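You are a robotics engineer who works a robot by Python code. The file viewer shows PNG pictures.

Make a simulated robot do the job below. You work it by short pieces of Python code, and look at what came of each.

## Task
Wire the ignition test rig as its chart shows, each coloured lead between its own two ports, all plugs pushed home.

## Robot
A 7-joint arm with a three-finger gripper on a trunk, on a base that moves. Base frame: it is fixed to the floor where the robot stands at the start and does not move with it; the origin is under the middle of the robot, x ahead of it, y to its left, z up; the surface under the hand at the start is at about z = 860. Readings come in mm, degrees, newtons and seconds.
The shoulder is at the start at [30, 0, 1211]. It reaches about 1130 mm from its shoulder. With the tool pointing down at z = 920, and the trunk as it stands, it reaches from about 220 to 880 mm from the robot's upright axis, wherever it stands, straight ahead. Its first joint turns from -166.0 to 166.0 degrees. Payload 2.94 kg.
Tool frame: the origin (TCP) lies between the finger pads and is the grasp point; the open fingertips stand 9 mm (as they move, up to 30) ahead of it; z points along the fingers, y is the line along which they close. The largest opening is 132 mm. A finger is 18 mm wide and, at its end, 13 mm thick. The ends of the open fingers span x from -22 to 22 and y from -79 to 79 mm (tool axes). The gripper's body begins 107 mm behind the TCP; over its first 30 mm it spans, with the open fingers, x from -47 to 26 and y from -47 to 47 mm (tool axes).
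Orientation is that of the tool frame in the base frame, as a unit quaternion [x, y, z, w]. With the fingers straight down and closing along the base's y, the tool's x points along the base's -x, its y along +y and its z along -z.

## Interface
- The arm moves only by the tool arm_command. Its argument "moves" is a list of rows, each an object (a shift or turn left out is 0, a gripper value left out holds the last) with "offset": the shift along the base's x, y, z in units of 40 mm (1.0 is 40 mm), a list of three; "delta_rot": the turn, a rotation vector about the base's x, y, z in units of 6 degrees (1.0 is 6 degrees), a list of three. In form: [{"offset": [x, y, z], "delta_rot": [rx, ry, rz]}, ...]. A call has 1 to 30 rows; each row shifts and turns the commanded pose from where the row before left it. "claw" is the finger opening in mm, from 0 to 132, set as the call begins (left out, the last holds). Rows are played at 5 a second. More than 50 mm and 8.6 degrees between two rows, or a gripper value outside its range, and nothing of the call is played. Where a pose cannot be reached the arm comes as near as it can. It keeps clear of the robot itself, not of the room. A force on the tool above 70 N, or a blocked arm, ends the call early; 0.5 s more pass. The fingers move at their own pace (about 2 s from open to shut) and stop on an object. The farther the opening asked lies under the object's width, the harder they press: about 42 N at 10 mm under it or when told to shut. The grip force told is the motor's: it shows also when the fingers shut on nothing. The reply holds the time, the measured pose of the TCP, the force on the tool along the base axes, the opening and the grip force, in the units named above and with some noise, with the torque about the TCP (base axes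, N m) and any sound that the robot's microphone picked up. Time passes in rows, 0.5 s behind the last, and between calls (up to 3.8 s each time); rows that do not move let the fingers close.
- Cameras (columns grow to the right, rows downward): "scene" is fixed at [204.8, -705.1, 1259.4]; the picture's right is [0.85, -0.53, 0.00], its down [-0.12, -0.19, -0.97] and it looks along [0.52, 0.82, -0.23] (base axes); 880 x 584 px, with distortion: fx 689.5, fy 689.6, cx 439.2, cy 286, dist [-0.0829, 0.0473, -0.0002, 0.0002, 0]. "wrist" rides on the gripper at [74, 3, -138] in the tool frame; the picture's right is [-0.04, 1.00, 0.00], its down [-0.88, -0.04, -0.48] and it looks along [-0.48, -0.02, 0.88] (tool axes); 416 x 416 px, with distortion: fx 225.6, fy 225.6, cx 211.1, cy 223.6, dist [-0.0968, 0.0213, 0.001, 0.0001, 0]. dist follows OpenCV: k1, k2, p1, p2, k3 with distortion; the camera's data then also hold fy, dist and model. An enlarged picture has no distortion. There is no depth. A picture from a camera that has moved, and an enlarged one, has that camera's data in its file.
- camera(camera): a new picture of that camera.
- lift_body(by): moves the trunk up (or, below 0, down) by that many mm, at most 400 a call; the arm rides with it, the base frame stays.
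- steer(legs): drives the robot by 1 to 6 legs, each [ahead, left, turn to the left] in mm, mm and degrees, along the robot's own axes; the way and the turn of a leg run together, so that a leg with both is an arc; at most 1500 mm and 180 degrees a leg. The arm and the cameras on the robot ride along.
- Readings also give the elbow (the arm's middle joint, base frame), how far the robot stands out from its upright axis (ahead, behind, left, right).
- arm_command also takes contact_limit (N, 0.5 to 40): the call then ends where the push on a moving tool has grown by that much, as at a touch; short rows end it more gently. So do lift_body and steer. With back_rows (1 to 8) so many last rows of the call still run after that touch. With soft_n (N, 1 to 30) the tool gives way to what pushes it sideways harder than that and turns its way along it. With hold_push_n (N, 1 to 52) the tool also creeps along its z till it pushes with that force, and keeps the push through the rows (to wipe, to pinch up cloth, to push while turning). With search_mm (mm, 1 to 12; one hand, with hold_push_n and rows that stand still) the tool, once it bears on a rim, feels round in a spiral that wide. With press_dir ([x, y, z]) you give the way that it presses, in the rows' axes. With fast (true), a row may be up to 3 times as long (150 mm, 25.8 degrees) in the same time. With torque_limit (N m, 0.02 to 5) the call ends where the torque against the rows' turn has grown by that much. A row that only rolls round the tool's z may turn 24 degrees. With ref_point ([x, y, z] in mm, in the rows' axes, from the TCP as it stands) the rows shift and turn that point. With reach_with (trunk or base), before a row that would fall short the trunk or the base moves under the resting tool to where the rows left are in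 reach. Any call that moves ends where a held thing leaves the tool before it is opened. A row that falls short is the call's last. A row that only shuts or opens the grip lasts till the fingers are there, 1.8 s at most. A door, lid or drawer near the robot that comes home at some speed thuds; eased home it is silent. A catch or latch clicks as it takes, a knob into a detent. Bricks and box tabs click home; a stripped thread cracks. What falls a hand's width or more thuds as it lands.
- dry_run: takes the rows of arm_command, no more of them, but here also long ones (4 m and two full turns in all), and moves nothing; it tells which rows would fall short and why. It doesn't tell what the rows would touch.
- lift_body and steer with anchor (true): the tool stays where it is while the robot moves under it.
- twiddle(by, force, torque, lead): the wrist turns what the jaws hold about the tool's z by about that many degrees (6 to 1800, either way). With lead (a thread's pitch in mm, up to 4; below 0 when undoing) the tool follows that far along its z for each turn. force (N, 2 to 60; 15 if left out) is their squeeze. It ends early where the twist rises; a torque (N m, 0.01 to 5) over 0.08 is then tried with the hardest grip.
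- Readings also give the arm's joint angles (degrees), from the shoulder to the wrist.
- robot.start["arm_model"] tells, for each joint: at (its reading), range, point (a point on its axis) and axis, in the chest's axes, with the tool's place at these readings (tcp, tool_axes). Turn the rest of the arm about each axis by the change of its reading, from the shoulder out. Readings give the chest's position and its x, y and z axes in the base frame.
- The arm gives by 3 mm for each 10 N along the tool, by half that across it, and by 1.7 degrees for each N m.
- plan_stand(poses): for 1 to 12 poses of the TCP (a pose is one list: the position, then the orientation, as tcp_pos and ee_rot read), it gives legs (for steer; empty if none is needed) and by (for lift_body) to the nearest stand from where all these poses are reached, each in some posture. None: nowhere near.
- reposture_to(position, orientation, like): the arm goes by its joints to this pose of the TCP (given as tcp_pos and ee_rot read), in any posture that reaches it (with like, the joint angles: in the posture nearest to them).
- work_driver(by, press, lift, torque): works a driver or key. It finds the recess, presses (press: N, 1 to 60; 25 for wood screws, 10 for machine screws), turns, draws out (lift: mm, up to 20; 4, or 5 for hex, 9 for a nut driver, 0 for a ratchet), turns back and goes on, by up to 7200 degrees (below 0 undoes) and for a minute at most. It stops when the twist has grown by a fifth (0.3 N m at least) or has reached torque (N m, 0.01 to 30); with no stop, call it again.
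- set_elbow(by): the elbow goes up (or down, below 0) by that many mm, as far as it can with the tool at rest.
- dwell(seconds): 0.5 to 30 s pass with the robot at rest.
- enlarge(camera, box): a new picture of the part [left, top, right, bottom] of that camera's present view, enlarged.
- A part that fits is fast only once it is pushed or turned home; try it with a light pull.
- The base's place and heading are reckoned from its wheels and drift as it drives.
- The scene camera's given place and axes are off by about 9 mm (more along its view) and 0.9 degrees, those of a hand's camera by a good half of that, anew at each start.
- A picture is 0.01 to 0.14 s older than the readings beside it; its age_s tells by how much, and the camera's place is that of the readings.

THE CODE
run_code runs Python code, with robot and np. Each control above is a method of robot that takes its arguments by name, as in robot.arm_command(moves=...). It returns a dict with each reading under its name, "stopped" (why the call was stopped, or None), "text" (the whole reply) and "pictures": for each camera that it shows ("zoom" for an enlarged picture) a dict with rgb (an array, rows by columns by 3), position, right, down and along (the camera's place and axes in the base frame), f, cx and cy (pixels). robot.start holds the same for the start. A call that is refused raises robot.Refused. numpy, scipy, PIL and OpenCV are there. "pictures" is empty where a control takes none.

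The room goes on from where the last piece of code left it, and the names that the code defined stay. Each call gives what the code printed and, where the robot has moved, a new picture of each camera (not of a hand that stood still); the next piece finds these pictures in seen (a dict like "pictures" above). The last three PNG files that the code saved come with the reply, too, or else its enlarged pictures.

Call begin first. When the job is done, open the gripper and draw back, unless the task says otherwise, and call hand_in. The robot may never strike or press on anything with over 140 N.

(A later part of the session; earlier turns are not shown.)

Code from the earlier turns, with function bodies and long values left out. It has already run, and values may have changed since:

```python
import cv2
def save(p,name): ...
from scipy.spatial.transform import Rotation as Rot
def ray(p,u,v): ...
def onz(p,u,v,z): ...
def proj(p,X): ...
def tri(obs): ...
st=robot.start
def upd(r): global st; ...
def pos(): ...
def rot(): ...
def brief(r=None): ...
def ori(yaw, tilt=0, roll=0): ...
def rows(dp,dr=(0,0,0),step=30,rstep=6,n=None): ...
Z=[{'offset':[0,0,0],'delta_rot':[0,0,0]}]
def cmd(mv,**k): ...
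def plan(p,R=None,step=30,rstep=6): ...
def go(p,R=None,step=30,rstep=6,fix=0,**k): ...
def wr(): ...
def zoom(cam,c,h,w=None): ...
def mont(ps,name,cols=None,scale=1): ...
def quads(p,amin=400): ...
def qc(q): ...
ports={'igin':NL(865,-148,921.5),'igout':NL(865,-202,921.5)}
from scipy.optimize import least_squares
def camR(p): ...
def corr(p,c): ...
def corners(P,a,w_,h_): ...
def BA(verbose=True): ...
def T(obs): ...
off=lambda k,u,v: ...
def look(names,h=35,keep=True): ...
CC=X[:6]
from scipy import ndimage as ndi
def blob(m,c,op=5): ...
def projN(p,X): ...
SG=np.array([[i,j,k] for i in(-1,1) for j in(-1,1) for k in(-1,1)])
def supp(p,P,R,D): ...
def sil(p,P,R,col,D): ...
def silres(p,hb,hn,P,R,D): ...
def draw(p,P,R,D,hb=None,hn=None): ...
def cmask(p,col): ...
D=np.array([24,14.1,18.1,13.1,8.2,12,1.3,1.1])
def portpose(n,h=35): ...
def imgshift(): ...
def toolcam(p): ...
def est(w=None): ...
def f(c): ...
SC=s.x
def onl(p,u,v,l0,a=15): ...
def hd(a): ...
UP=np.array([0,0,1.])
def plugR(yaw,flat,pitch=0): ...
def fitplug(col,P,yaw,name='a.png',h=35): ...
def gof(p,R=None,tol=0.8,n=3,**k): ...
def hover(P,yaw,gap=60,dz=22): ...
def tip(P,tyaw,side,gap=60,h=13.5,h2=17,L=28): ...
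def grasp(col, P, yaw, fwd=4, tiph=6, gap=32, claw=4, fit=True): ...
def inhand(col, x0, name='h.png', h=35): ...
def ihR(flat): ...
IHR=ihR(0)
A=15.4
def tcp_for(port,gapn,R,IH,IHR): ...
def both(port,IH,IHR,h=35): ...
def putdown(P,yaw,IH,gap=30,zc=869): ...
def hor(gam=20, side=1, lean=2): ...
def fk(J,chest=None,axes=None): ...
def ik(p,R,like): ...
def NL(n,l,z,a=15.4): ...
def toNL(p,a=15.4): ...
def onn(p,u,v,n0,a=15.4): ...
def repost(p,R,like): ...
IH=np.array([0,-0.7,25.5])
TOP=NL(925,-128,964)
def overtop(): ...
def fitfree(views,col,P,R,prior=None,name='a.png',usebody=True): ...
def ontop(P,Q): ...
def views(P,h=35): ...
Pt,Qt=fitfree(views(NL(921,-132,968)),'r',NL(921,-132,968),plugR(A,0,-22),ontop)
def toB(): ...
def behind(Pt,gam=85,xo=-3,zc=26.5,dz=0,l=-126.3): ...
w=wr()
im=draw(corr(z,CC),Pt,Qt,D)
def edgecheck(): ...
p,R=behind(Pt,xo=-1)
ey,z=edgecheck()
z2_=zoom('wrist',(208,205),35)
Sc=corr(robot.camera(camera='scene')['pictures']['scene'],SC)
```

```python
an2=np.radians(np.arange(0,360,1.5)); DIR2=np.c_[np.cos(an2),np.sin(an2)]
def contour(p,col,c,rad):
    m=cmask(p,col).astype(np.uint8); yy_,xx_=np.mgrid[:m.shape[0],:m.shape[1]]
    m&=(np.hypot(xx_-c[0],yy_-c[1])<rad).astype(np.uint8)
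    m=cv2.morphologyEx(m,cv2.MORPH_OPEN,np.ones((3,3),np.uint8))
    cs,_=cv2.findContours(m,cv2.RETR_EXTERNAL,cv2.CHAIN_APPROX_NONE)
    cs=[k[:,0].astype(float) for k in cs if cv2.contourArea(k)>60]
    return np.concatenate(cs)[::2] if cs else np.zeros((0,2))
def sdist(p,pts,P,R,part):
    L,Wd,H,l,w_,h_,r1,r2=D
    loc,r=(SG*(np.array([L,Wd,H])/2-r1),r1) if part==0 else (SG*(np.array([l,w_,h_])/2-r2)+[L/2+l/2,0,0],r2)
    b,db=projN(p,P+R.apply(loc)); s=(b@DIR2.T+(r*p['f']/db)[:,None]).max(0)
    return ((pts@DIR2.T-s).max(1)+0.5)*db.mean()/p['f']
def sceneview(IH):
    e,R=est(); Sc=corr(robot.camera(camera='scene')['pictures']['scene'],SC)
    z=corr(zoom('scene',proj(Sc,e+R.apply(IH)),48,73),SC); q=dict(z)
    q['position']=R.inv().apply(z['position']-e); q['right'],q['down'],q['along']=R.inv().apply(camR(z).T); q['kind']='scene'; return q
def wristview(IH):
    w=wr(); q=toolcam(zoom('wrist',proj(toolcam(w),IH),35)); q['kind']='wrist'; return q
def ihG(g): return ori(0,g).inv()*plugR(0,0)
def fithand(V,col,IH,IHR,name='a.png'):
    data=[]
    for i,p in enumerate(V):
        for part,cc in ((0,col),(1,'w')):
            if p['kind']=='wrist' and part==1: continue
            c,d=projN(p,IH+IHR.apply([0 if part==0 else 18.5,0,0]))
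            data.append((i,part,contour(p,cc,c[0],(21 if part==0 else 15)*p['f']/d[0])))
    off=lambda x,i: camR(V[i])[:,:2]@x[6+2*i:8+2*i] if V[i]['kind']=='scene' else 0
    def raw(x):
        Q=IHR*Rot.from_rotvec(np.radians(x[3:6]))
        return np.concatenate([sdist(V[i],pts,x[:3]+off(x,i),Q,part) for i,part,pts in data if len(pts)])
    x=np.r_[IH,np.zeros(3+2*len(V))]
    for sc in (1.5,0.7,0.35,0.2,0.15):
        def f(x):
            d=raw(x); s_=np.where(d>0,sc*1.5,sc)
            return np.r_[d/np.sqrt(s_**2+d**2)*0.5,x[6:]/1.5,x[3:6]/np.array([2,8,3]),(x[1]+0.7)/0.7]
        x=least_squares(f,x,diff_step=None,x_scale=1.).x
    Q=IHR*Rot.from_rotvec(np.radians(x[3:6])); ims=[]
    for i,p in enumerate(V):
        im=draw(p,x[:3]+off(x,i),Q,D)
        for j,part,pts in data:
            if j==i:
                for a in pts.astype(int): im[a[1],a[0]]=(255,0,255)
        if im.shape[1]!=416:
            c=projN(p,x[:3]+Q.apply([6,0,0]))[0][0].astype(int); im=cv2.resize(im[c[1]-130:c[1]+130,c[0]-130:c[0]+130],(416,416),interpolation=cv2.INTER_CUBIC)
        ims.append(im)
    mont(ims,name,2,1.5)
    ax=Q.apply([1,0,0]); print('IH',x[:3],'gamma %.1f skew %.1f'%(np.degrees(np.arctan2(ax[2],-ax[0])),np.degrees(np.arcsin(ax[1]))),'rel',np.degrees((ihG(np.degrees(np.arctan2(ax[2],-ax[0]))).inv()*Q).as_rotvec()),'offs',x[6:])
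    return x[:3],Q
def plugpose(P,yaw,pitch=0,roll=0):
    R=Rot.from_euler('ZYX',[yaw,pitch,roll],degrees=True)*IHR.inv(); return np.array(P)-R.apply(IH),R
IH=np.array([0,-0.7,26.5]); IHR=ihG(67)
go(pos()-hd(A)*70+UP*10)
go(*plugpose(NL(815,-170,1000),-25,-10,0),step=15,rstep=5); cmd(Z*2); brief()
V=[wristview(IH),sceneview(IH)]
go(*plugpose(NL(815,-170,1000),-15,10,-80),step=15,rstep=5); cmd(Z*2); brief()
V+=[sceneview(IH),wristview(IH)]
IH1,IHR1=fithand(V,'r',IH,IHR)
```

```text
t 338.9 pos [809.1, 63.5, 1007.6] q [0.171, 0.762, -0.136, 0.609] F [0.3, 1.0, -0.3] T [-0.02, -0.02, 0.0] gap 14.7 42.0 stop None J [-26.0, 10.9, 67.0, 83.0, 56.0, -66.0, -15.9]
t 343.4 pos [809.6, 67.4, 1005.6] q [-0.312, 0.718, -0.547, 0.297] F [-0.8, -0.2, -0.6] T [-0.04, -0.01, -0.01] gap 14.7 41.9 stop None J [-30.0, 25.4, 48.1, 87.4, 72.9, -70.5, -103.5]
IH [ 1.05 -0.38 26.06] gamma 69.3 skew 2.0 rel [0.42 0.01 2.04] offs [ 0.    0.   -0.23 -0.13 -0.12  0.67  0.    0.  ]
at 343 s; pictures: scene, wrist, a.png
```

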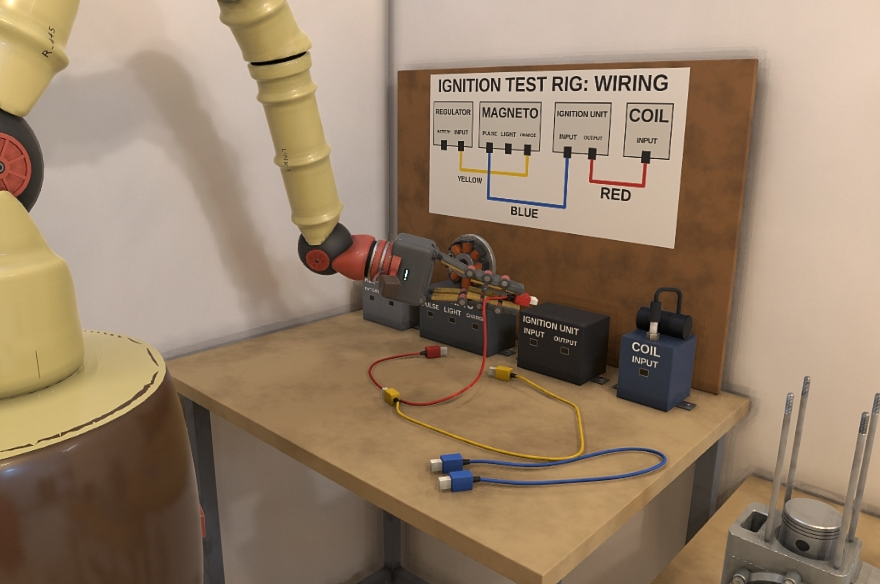

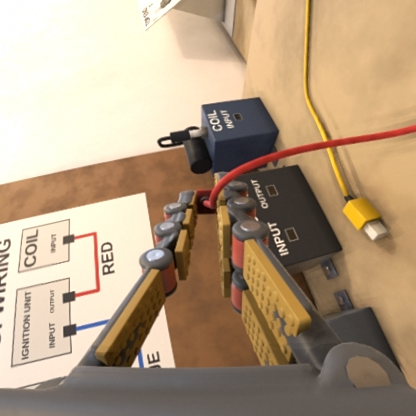

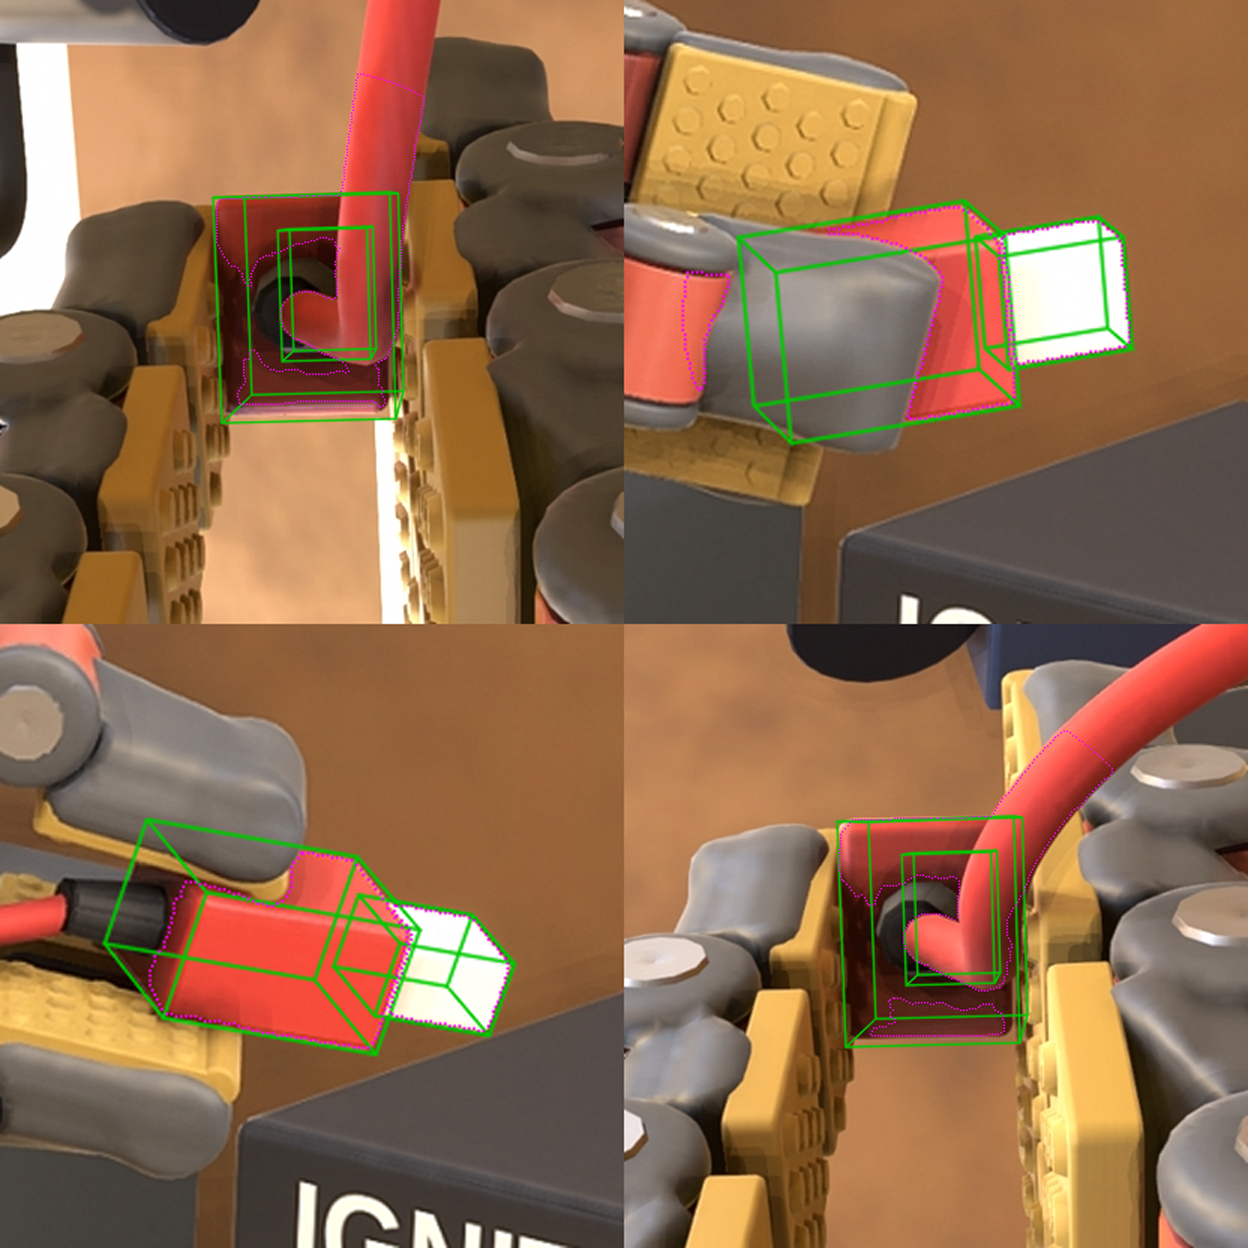

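```python
IH,IHR=IH1,IHR1
PITCH=0.7
def ppose(port,stand,dl=0,dz=0,side=1,P=None):
    P=ports[port] if P is None else P
    R=Rot.from_euler('ZYX',[A,PITCH,90*side],degrees=True)*IHR.inv()
    tip=P-hd(A)*stand+hd(A+90)*dl+UP*dz
    return tip-R.apply(IH+IHR.apply([25.1,0,0])),R
go(*plugpose(NL(815,-200,1000),A,0,0),step=15,rstep=5)
go(*plugpose(NL(820,-260,1000),A,0,88),step=15,rstep=5); brief()
p,R=ppose('coil',25,18,45); print(R.as_matrix()[2]); go(p,R,step=15); brief()
p,R=ppose('coil',15,18,15); gof(p,R); 
p,R=ppose('coil',15,18,0); gof(p,R,contact_limit=3); brief()
w,zs=look(['coil'],keep=False); mont(zs,'a.png',1,1.5)
```

```text
t 352.4 pos [842.5, -47.9, 1000.0] q [0.323, 0.648, 0.611, 0.321] F [0.3, 0.3, 0.4] T [0.03, 0.02, 0.03] gap 13.8 42.2 stop None J [21.8, 30.0, 50.6, 84.0, -59.5, -79.3, 101.8]
[ 0.01  1.   -0.05]
t 354.2 pos [866.4, -106.5, 956.7] q [0.332, 0.644, 0.616, 0.308] F [0.1, 0.3, 0.1] T [-0.01, -0.01, -0.01] gap 13.8 42.0 stop None J [26.6, 40.2, 47.1, 74.7, -65.1, -79.4, 106.6]
t 358.1 pos [875.9, -104.6, 912.8] q [0.329, 0.644, 0.617, 0.311] F [0.7, 0.4, 0.4] T [0.02, 0.03, 0.0] gap 13.8 41.6 stop None J [25.9, 47.0, 46.4, 69.7, -64.1, -79.8, 105.3]
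coil none
at 358 s; pictures: scene, wrist, a.png
```

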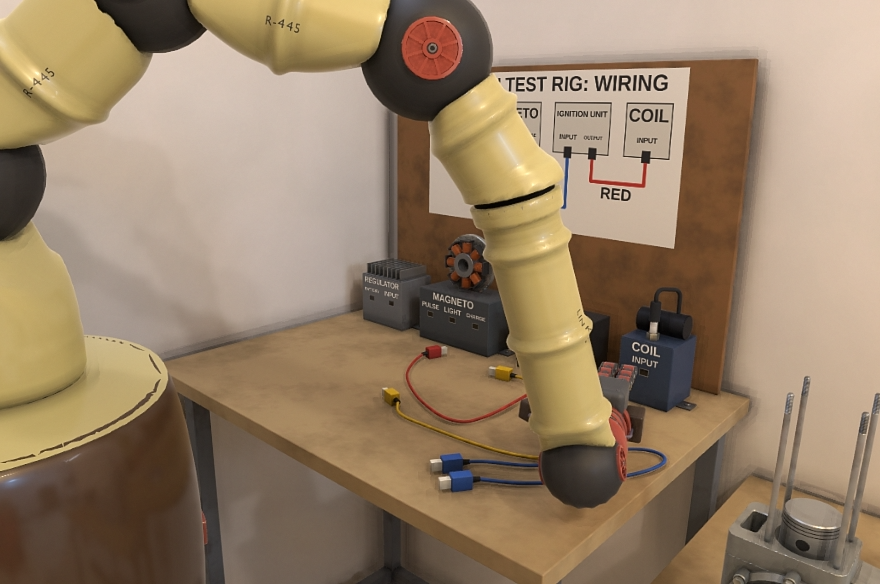

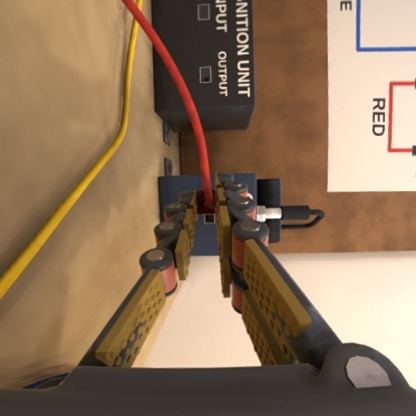

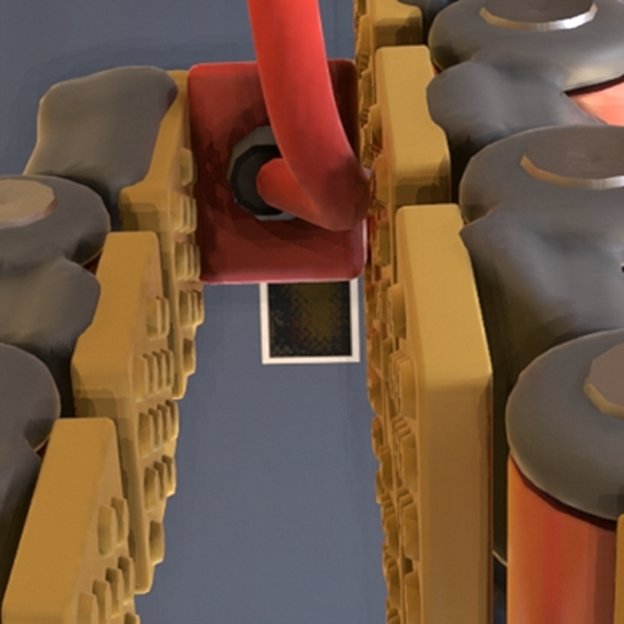

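```python
def cmask(p,col):
    h=cv2.cvtColor(cv2.GaussianBlur(p['rgb'],(0,0),0.8),cv2.COLOR_RGB2HSV).astype(float); H,S_,V=h[...,0]*2,h[...,1]/255,h[...,2]/255
    if col=='y': m=(H>36)&(H<62)&(S_>0.62)&(V>0.45)
    if col=='r': m=((H<14)|(H>335))&(S_>0.4)&(V>0.16)
    if col=='b': m=(H>195)&(H<240)&(S_>0.42)&(V>0.16)
    if col=='w': m=(S_<0.33)&(V>0.55)
    return m
W0=wristview(IH)
cmd(rows(-hd(A)*20+UP*30,n=3)); 
go(*plugpose(NL(820,-260,1000),A,0,88),step=15,rstep=5)
def measure(col,l=-190):
    go(*plugpose(NL(815,l,1000),-25,-10,0),step=15,rstep=5); cmd(Z*2); brief()
    V=[wristview(IH),sceneview(IH)]
    go(*plugpose(NL(815,l,1000),-25,10,-75),step=15,rstep=5); cmd(Z*2); brief()
    V+=[sceneview(IH),wristview(IH)]
    g=np.degrees(np.arctan2(IHR.apply([1,0,0])[2],-IHR.apply([1,0,0])[0]))
    return fithand(V,col,IH,ihG(g)),V
(IH1,IHR1),V=measure('r')
```

```text
t 366.8 pos [815.3, 46.0, 1006.9] q [0.177, 0.751, -0.15, 0.618] F [-0.6, -1.0, -0.4] T [-0.01, 0.01, 0.01] gap 13.8 41.7 stop None J [-24.5, 20.0, 52.0, 93.2, 54.2, -70.1, -12.4]
t 371.0 pos [818.3, 52.2, 1003.6] q [-0.224, 0.747, -0.555, 0.29] F [0.5, -1.0, -1.5] T [0.01, -0.02, -0.01] gap 13.8 42.3 stop None J [-29.3, 33.8, 34.4, 91.5, 79.9, -72.9, -99.3]
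IH [ 0.44 -1.03 27.93] gamma 68.7 skew 0.5 rel [2.2  0.01 0.51] offs [ 0.    0.   -1.41 -0.16 -1.89  1.42  0.    0.  ]
at 371 s; pictures: scene, wrist, a.png
```

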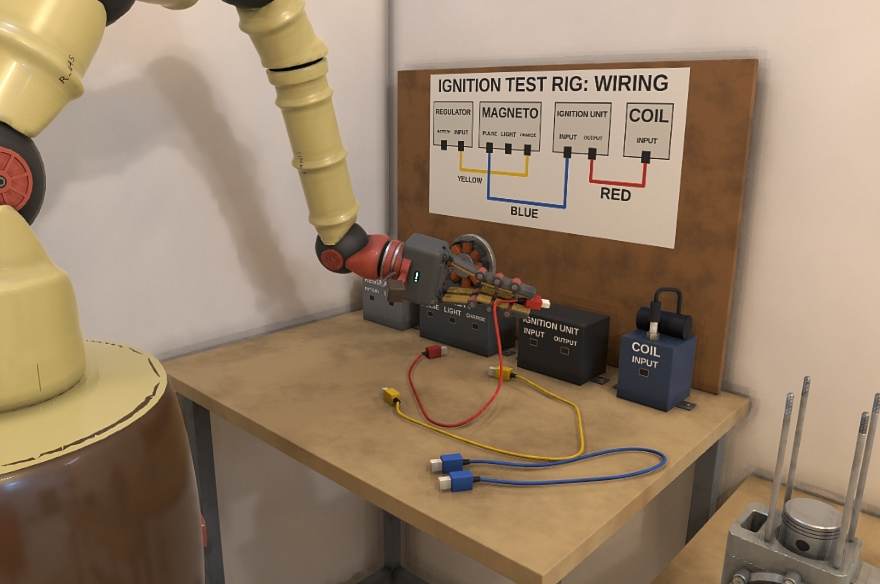

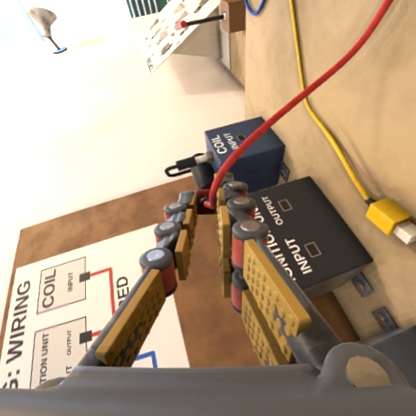

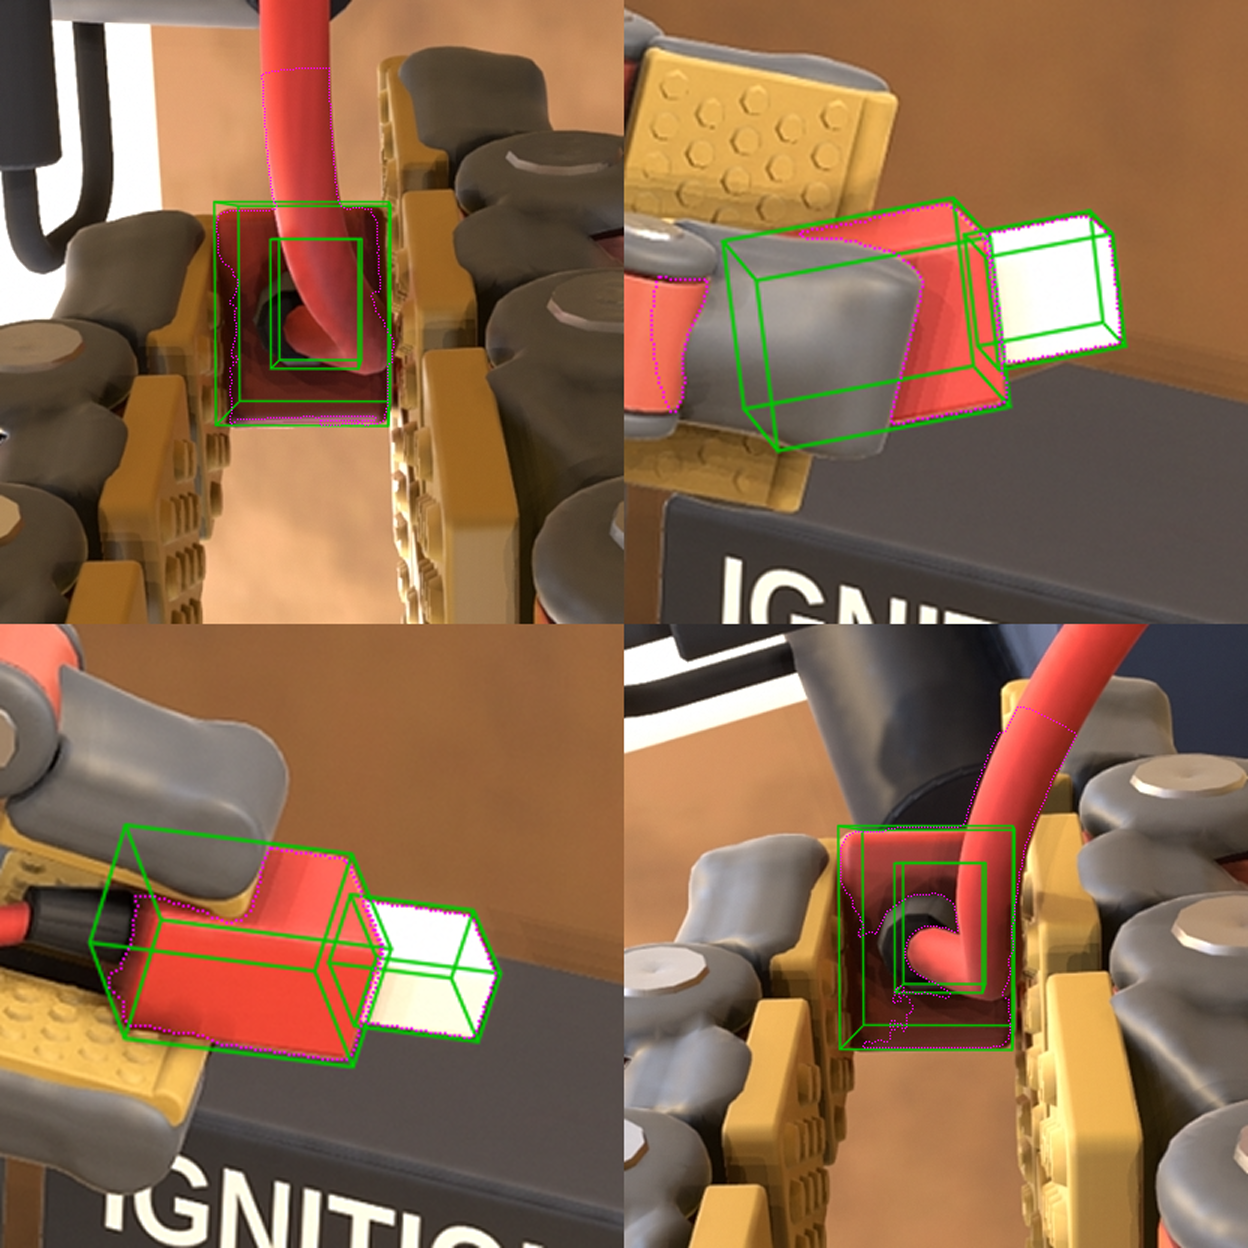

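```python
IH=np.array([0.4,-0.9,27.2]); IHR=ihG(68.7); PITCH=1.5
go(*plugpose(NL(815,-200,1000),A,0,0),step=15,rstep=5)
go(*plugpose(NL(820,-260,1000),A,0,88),step=15,rstep=5); brief()
def rect(p,P,half=(55,55),s=5):
    ls=np.arange(-half[0],half[0],1/s); zs=np.arange(-half[1],half[1],1/s)
    Lg,Zg=np.meshgrid(ls,zs); X=P+Lg.reshape(-1,1)*hd(A+90)+Zg.reshape(-1,1)*UP
    q,_=projN(p,X); return q[:,0].reshape(Lg.shape).astype(np.float32),q[:,1].reshape(Lg.shape).astype(np.float32)
def facepic(port):
    w=wr(); z=zoom('wrist',proj(corr(w,CC),ports[port]),65); return z
p,R=ppose('coil',25,24,45); go(p,R,step=15)
p,R=ppose('coil',10,24,15); gof(p,R); 
p,R=ppose('coil',10,24,0); gof(p,R,contact_limit=3); brief()
def portfix(port):
    w=wr(); z=zoom('wrist',proj(corr(w,CC),ports[port]),35); zc=corr(z,CC); Q=quads(z); e=proj(zc,ports[port])
    Q=[q for q in Q if np.linalg.norm(qc(q)-e)<40]
    if not Q: print('port not seen'); return None,z
    q=Q[0]; X=onn(zc,*qc(q),toNL(ports[port])[0]); print('port at',toNL(X),'corners',np.array([toNL(onn(zc,*c,toNL(X)[0]))-toNL(X) for c in q])[:,1:].ravel()); return X,z
Xp,z=portfix('coil'); REF=facepic('coil')
mont([z,REF,draw(wristview(IH),IH,IHR,D)],'a.png',3)
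```

```text
t 379.4 pos [836.5, -50.9, 1000.4] q [0.309, 0.639, 0.625, 0.324] F [-1.0, 0.2, 0.7] T [0.01, 0.0, -0.03] gap 13.8 42.1 stop None J [22.6, 35.9, 41.1, 90.5, -60.3, -83.4, 99.2]
t 384.1 pos [879.4, -95.1, 912.6] q [0.324, 0.638, 0.626, 0.311] F [0.3, -0.5, -0.3] T [0.03, 0.01, -0.01] gap 13.8 41.7 stop None J [25.1, 51.5, 37.6, 76.2, -63.1, -82.0, 103.4]
port at [ 882.75 -340.25  909.36] corners [ 6.84  4.92 -6.85  4.92 -6.82 -4.9   6.85 -4.93]
at 384 s; pictures: scene, wrist, a.png
```

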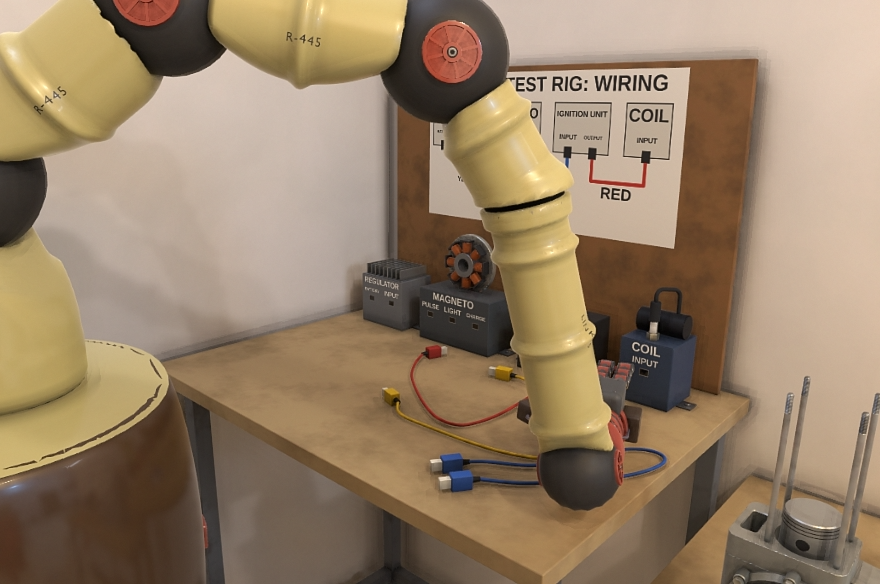

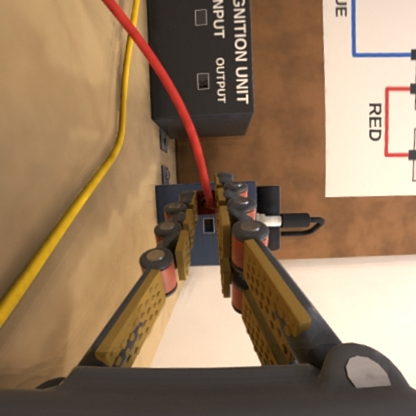

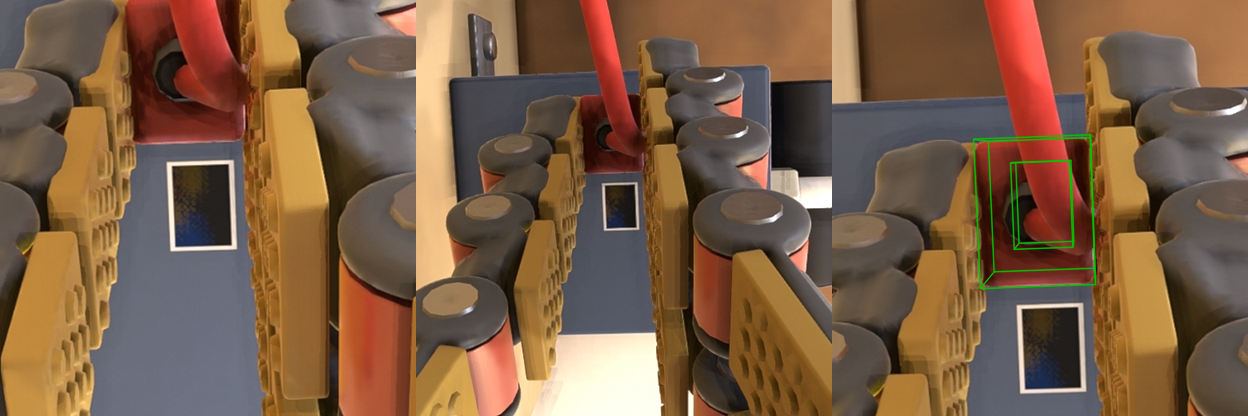

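```python
FACE={'coil':(-381,-299),'igout':(-236,-120),'igin':(-236,-120),'charge':(-61,101),'pulse':(-61,101),'regin':(142,257)}
FM=np.zeros((416,416),np.uint8)
for poly in ([(195,186),(177,189),(162,203),(149,226),(135,253),(136,275),(70,365),(140,368),(172,296),(193,280),(199,240)],[(213,168),(234,169),(251,183),(259,203),(273,228),(350,350),(350,372),(252,372),(226,307),(216,292)],[(190,186),(220,186),(220,217),(190,217)],[(0,362),(416,362),(416,416),(0,416)]):
    cv2.fillPoly(FM,[np.array(poly,np.int32)],1)
Wraw=wr()
def rectify(z,P,port,s=5):
    zc=corr(z,CC); mx,my=rect(zc,P,(60,56),s)
    g=cv2.GaussianBlur(z['rgb'].astype(np.float32).mean(2),(0,0),0.8); g=np.log(g+20)
    cab=cmask(z,'r')|cmask(z,'y')|(cmask(z,'b')&(cv2.cvtColor(z['rgb'],cv2.COLOR_RGB2HSV)[...,1]>150))
    cab=cv2.dilate(cab.astype(np.uint8),np.ones((11,11),np.uint8))
    wc=dict(zc); wc.update({k:Wraw[k] for k in ('f','fy','cx','cy','dist')}); ux,uy=rect(wc,P,(60,56),s)
    m=(cv2.remap(FM,ux,uy,cv2.INTER_NEAREST)==0)&(cv2.remap(cab,mx,my,cv2.INTER_NEAREST,borderValue=1)==0)&(mx>3)&(mx<412)&(my>3)&(my<412)
    l0=toNL(ports[port])[1]; ls=np.arange(-60,60,1/s)+l0; m&=((ls>FACE[port][0]-4)&(ls<FACE[port][1]+4))[None,:]
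    zs=np.arange(-56,56,1/s); m&=(zs<49)[:,None]
    G=cv2.remap(g,mx,my,cv2.INTER_LINEAR); G=cv2.GaussianBlur(G,(0,0),1.2)
    gx=cv2.Sobel(G,cv2.CV_32F,1,0);gy=cv2.Sobel(G,cv2.CV_32F,0,1)
    m=cv2.erode(m.astype(np.uint8),np.ones((7,7),np.uint8)).astype(np.float32)
    return gx*m,gy*m,m,cv2.remap(z['rgb'],mx,my,cv2.INTER_LINEAR)
def track(port,REF,Xp,z=None):
    z=z or facepic(port)
    a=rectify(REF,Xp,port); b=rectify(z,Xp,port); k=22
    cc=lambda u,v: cv2.matchTemplate(cv2.copyMakeBorder(v,k,k,k,k,cv2.BORDER_CONSTANT,value=0),u,cv2.TM_CCORR)
    nx=cc(a[0],b[0])/np.sqrt(cc(a[0]**2,b[2])*cc(a[2],b[0]**2)+1e-6); ny=cc(a[1],b[1])/np.sqrt(cc(a[1]**2,b[2])*cc(a[2],b[1]**2)+1e-6)
    C=nx+ny; i,j=np.unravel_index(C.argmax(),C.shape); i=np.clip(i,1,2*k-1); j=np.clip(j,1,2*k-1)
    sub=lambda l,c,r:(l-r)/(2*(l-2*c+r))
    dl=(j-k+sub(C[i,j-1],C[i,j],C[i,j+1]))/5; dz=(i-k+sub(C[i-1,j],C[i,j],C[i+1,j]))/5
    X=Xp+hd(A+90)*dl+UP*dz
    # nose tip in the same camera's world frame
    zc=corr(z,CC); zt=toolcam(z); Rw=camR(zc)@camR(zt).T
    tip=zc['position']+Rw@(IH+IHR.apply([25.1,0,0])-zt['position'])
    err=toNL(X)-toNL(tip); ax=Rot.from_matrix(Rw)*IHR
    print('shift %.2f %.2f ncc %.2f %.2f  port-tip (n,l,z)'%(dl,dz,nx[i,j],ny[i,j]),err,'plug ypr',ax.as_euler('ZYX',degrees=True))
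    return err,(a[3]*(0.5+0.5*a[2][...,None])).astype(np.uint8)[::-1,::-1],(b[3]*(0.5+0.5*b[2][...,None])).astype(np.uint8)[::-1,::-1]
p,R=ppose('coil',6,0,0,P=Xp); gof(p,R,contact_limit=3); brief()
for i in range(3):
    err,a,b=track('coil',REF,Xp)
    if np.abs(err[1:]).max()<0.3: break
    cmd(rows(NL(0,err[1],err[2]))+Z*2)
mont([a,b],'a.png',2)
```

```text
t 386.2 pos [890.2, -118.8, 911.9] q [0.325, 0.64, 0.623, 0.31] F [0.7, -0.1, 0.7] T [-0.01, 0.04, 0.01] gap 13.8 41.8 stop None J [26.7, 53.0, 36.0, 73.9, -65.1, -80.9, 105.7]
shift 0.32 1.82 ncc 0.50 0.84  port-tip (n,l,z) [5.56 1.35 1.04] plug ypr [15.22  1.87 89.73]
shift 2.19 0.88 ncc 0.56 0.92  port-tip (n,l,z) [ 6.32 -1.48  1.53] plug ypr [15.22  1.83 89.72]
shift 2.11 0.18 ncc 0.49 0.89  port-tip (n,l,z) [ 6.55 -0.26  0.17] plug ypr [15.42  1.89 89.77]
at 388 s; pictures: scene, wrist, a.png
```

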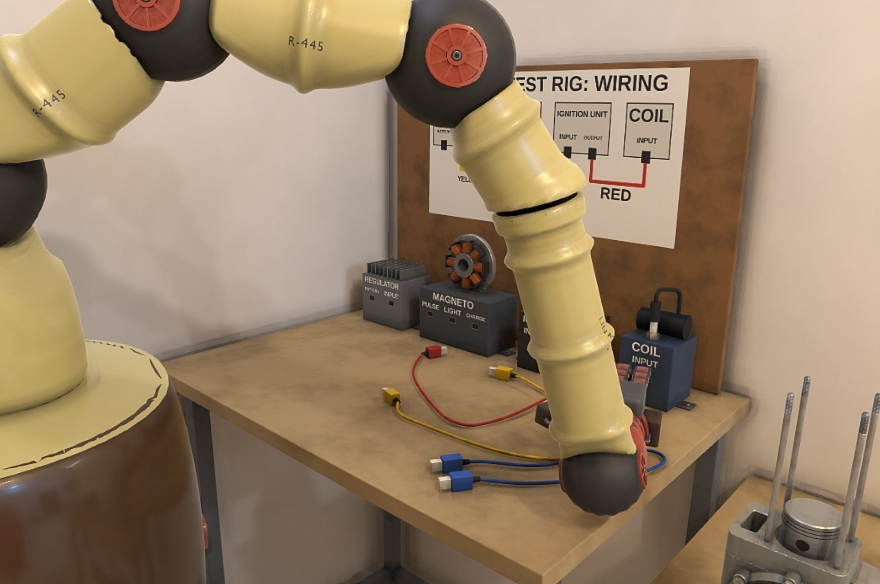

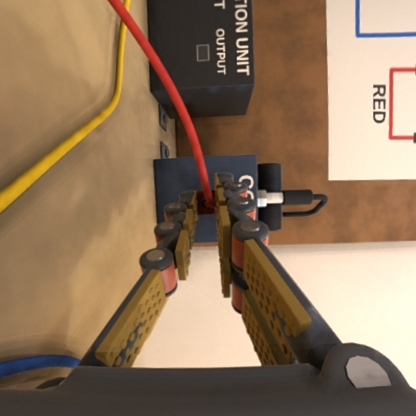

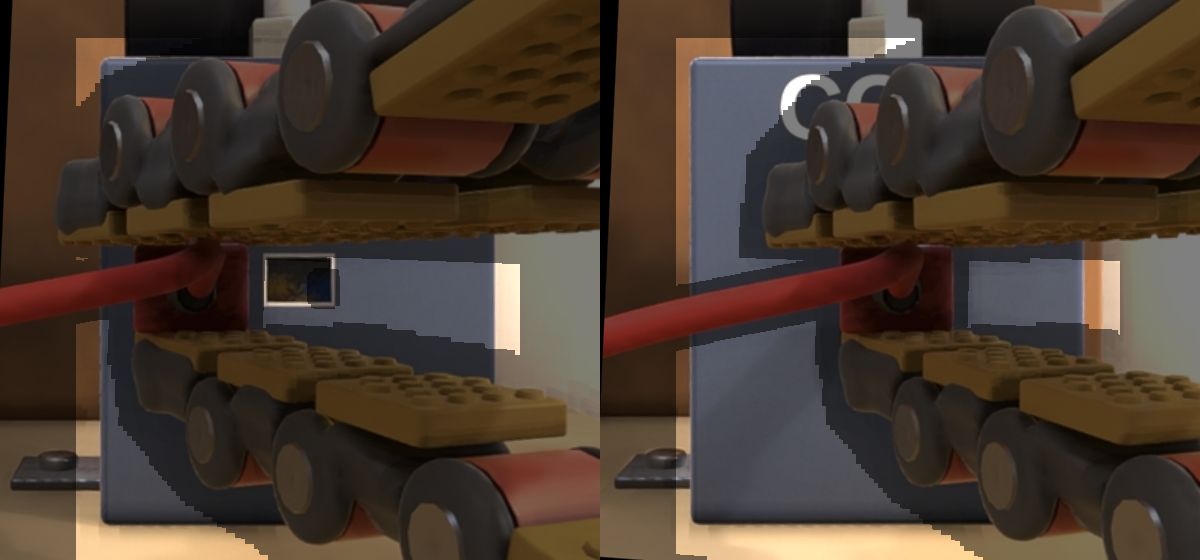

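```python
def servo(port,stand,n=4,tol=0.3):
    for i in range(n):
        err,a,b=track(port,REF,Xp)
        if np.abs(err[1:]).max()<tol and abs(err[0]-stand)<1.2: break
        cmd(rows(NL(err[0]-stand,err[1],err[2])*0.9,step=2)+Z*2,contact_limit=3)
    return err,a,b
err,a,b=servo('coil',2)
r=cmd(rows(hd(A)*8,n=8)+Z*2,contact_limit=4); print(r['text'])
err,a,b=track('coil',REF,Xp); mont([b,draw(wristview(IH),IH,IHR,D)],'a.png',2)
```

```text
shift 2.11 0.18 ncc 0.49 0.89  port-tip (n,l,z) [ 6.55 -0.26  0.16] plug ypr [15.42  1.89 89.77]
shift 1.31 0.99 ncc 0.46 0.79  port-tip (n,l,z) [1.64 0.03 0.11] plug ypr [15.26  1.95 89.89]
time_s: 391.6
tcp_pos: [900.1, -115.0, 911.3]
ee_rot: [0.325, 0.641, 0.623, 0.309]
force: [-1.5, 0.3, -0.3]
mean force: [-3.67, -1.23, 0.88]
torque: [0.03, -0.01, 0.02]
finger_gap: 13.8
finger_force: 41.5
joint angles: [25.9, 53.8, 35.3, 72.9, -64.5, -80.4, 106.5]
elbow: [532.3, -198.7, 1304.3]
joints allow a turn about the tool's z of: [60.0, -290.0]
trunk travel left (down, up): [-273.0, 267.0]
robot x, y, heading: [138.4, -21.9, -0.5]
stands out: [800.0, 292.0, 272.0, 313.0]
chest position: [143.7, -22.6, 1208.7]
chest axes: [[1.0, -0.0054, -0.0055], [0.0054, 1.0, 0.0011], [0.0055, -0.0012, 1.0]]
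stopped in row 10: the force on the tool changed by as much as was asked; the commanded pose now lies on the row's line, as far along as the tool got
shift 1.09 0.68 ncc 0.39 0.72  port-tip (n,l,z) [-5.86 -0.43  1.25] plug ypr [15.44  1.83 89.87]
at 392 s; pictures: scene, wrist, a.png
```

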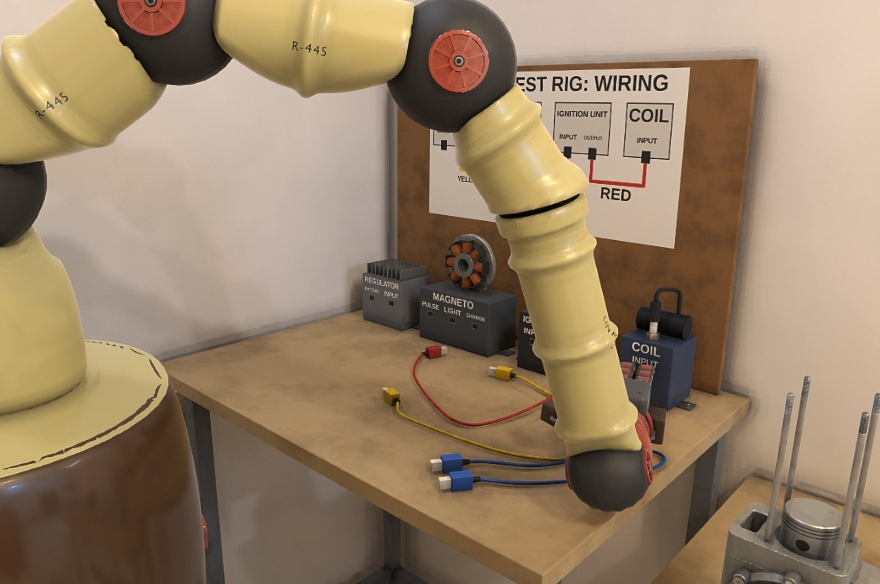

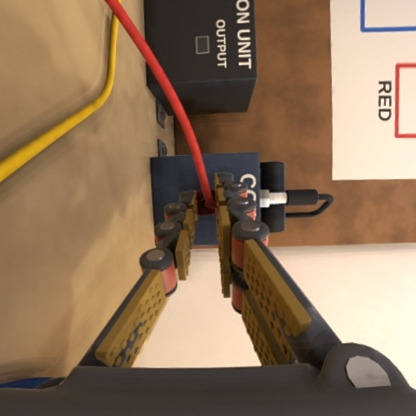

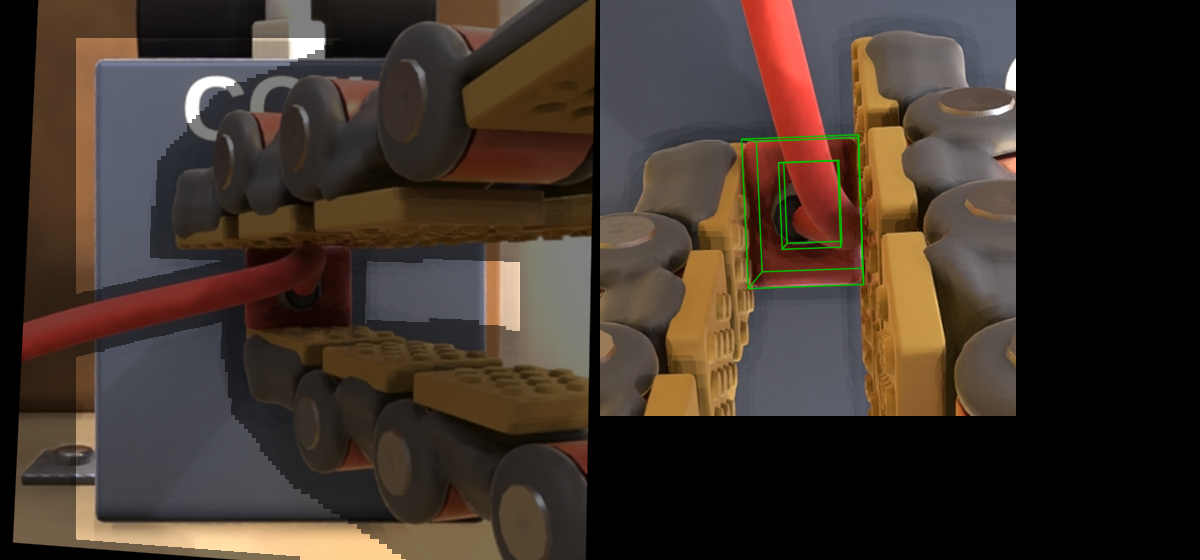

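```python
def push(d,lim=15):
    r=cmd(rows(hd(A)*d,n=max(2,int(d*2)))+Z*3,contact_limit=lim)
    F=np.array(r.get('mean force',r['force'])); extra=[l for l in r['text'].split('\n') if not any(l.startswith(k) for k in ('time_s','tcp_pos','ee_rot','force','mean force','torque','finger','joint','elbow','trunk','robot x','stands','chest'))]
    print('n,l,z',toNL(est()[0]),'F',toNL(F),'T',r['torque'],'gap',r['finger_gap'],extra); return F
for i in range(4):
    F=push(2.5)
    if -toNL(F)[0]>14: break
err,a,b=track('coil',REF,Xp); mont([b,draw(wristview(IH),IH,IHR,D)],'a.png',2)
```

```text
n,l,z [ 838.47 -349.66  911.33] F [-3.22  1.71  0.12] T [0.01, 0.03, 0.09] gap 13.8 []
n,l,z [ 840.41 -349.32  910.8 ] F [-6.86  1.77  0.47] T [0.0, -0.02, 0.15] gap 13.8 []
n,l,z [ 841.87 -350.14  911.59] F [-10.45   2.17   0.81] T [0.04, 0.0, 0.25] gap 13.8 []
n,l,z [ 844.27 -349.83  911.98] F [-9.11  1.78  0.82] T [0.04, -0.06, 0.16] gap 13.8 []
shift 0.94 1.91 ncc 0.48 0.71  port-tip (n,l,z) [-11.61   0.14   0.74] plug ypr [15.68  1.79 89.77]
at 399 s; pictures: scene, wrist, a.png
```

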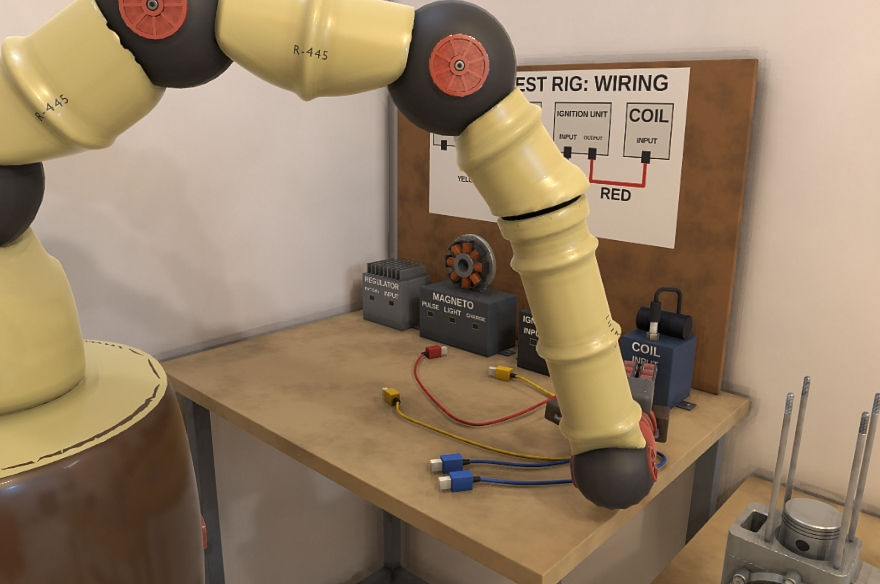

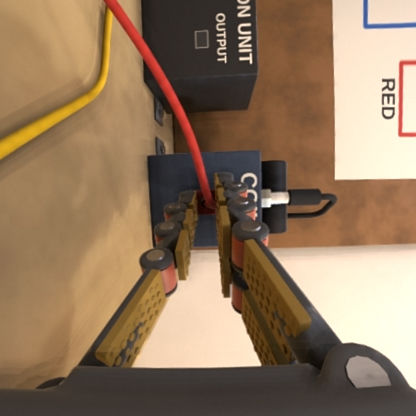

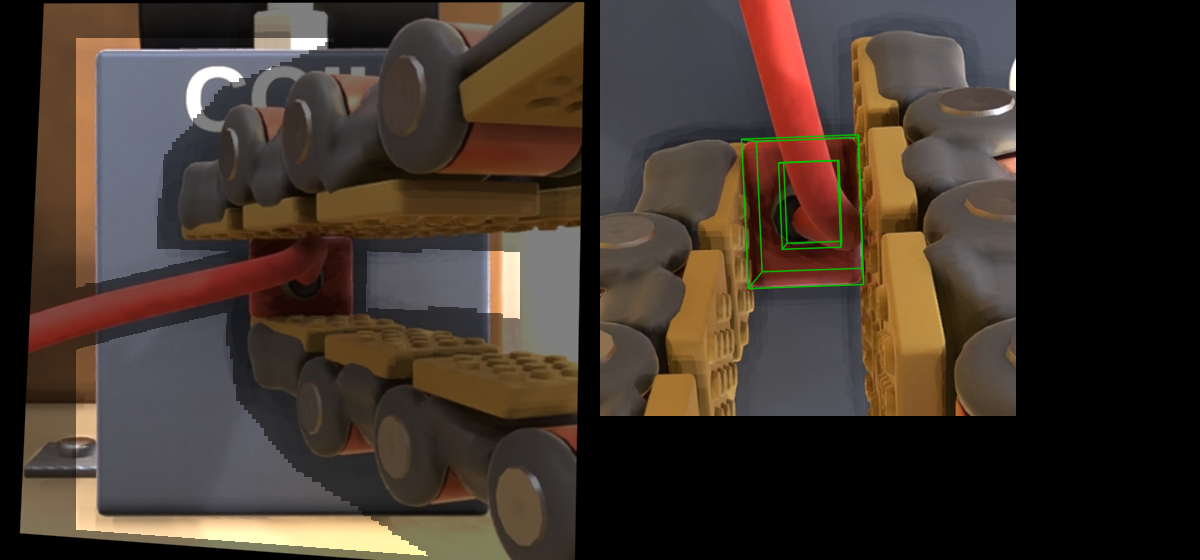

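```python
for i in range(4):
    F=push(2.0)
    if -toNL(F)[0]>20: break
err,a,b=track('coil',REF,Xp); mont([b,draw(wristview(IH),IH,IHR,D)],'a.png',2)
```

```text
n,l,z [ 845.48 -349.65  911.86] F [-9.67  0.77  0.46] T [0.02, -0.01, 0.17] gap 13.8 ['heard: snap']
n,l,z [ 845.99 -349.61  912.42] F [-13.16   1.62   1.56] T [0.01, -0.08, 0.18] gap 13.8 []
n,l,z [ 846.43 -349.85  911.76] F [-18.94   3.06   3.2 ] T [0.07, -0.2, 0.21] gap 13.8 []
n,l,z [ 846.57 -349.88  911.77] F [-24.64   5.96   5.76] T [0.14, -0.28, 0.33] gap 13.8 []
shift 1.18 1.04 ncc 0.44 0.73  port-tip (n,l,z) [-13.56  -0.1    0.89] plug ypr [16.04  1.37 90.  ]
at 405 s; pictures: scene, wrist, a.png
```

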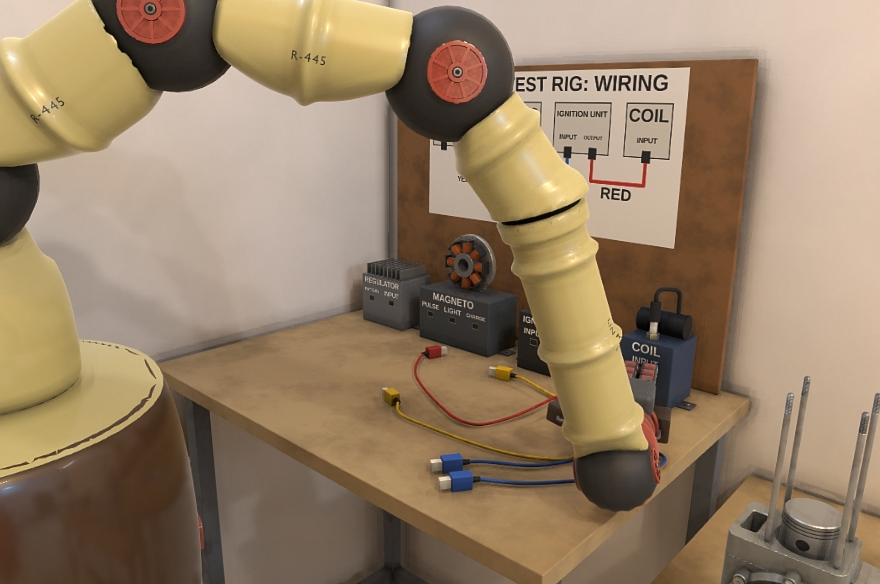

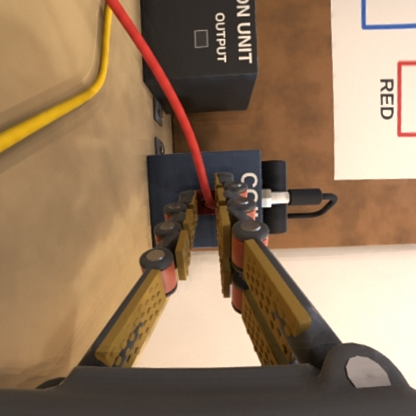

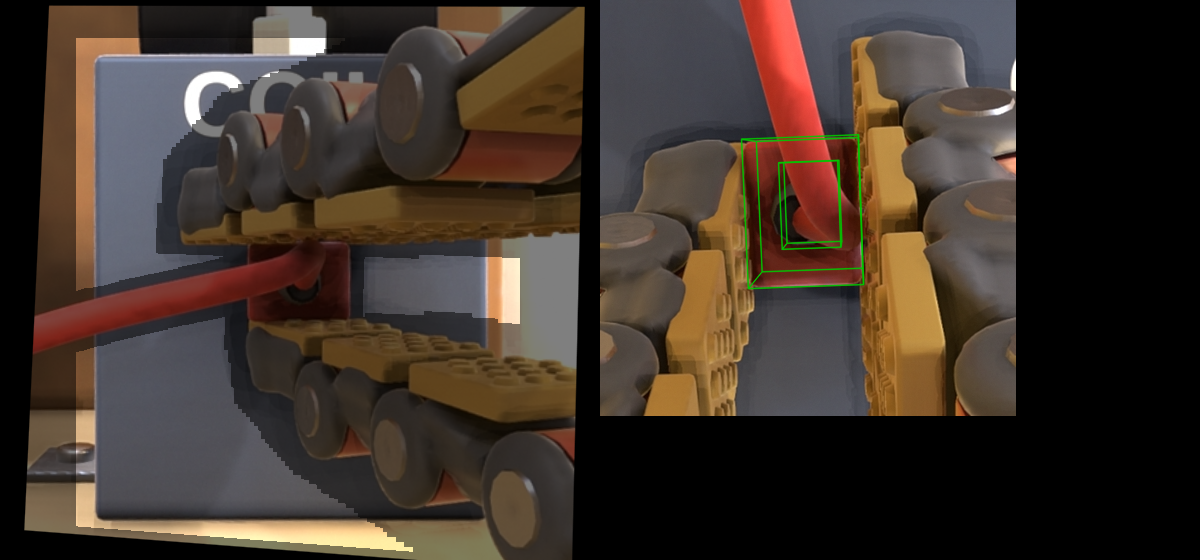

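```python
def release(side=1):
    for i in range(4):
        F=toNL(np.array(st.get('mean force',st['force'])))
        if F[0]>-4: break
        push(F[0]*0.25,lim=40)
    cmd(Z*6,claw=32); brief()
    R=rot(); 
    cmd(rows(R.apply([-12,0,-28])*[1,1,0],n=8)+Z,contact_limit=4); brief()
    cmd(rows(R.apply([-28,0,-30])*[1,1,0]+UP*3,n=8)+Z,contact_limit=4); brief()
release()
w=wr(); z=zoom('wrist',proj(corr(w,CC),ports['coil']-hd(A)*15),45); mont([z],'a.png',1,1.5)
```

```text
n,l,z [ 846.43 -349.73  911.43] F [-10.24   3.85   2.44] T [0.09, -0.15, 0.13] gap 13.8 []
n,l,z [ 846.24 -349.61  912.03] F [-3.15  1.42 -0.44] T [-0.02, -0.04, 0.06] gap 13.8 []
t 409.6 pos [909.6, -111.9, 912.0] q [0.325, 0.64, 0.623, 0.311] F [-0.4, 0.0, 0.3] T [-0.02, 0.02, 0.01] gap 31.8 0.1 stop None J [25.3, 54.4, 34.7, 72.0, -64.0, -79.9, 107.2]
t 411.6 pos [893.9, -138.5, 911.4] q [0.325, 0.64, 0.623, 0.311] F [0.3, 0.4, -0.1] T [0.01, 0.0, 0.01] gap 31.8 0.0 stop None J [28.3, 54.4, 34.7, 72.1, -66.9, -80.8, 107.4]
t 413.6 pos [886.9, -178.6, 914.0] q [0.325, 0.64, 0.624, 0.309] F [-0.3, 0.0, 0.5] T [0.02, 0.02, -0.04] gap 31.8 0.0 stop None J [32.0, 55.6, 33.4, 70.5, -70.7, -81.3, 109.5]
at 414 s; pictures: scene, wrist, a.png
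```

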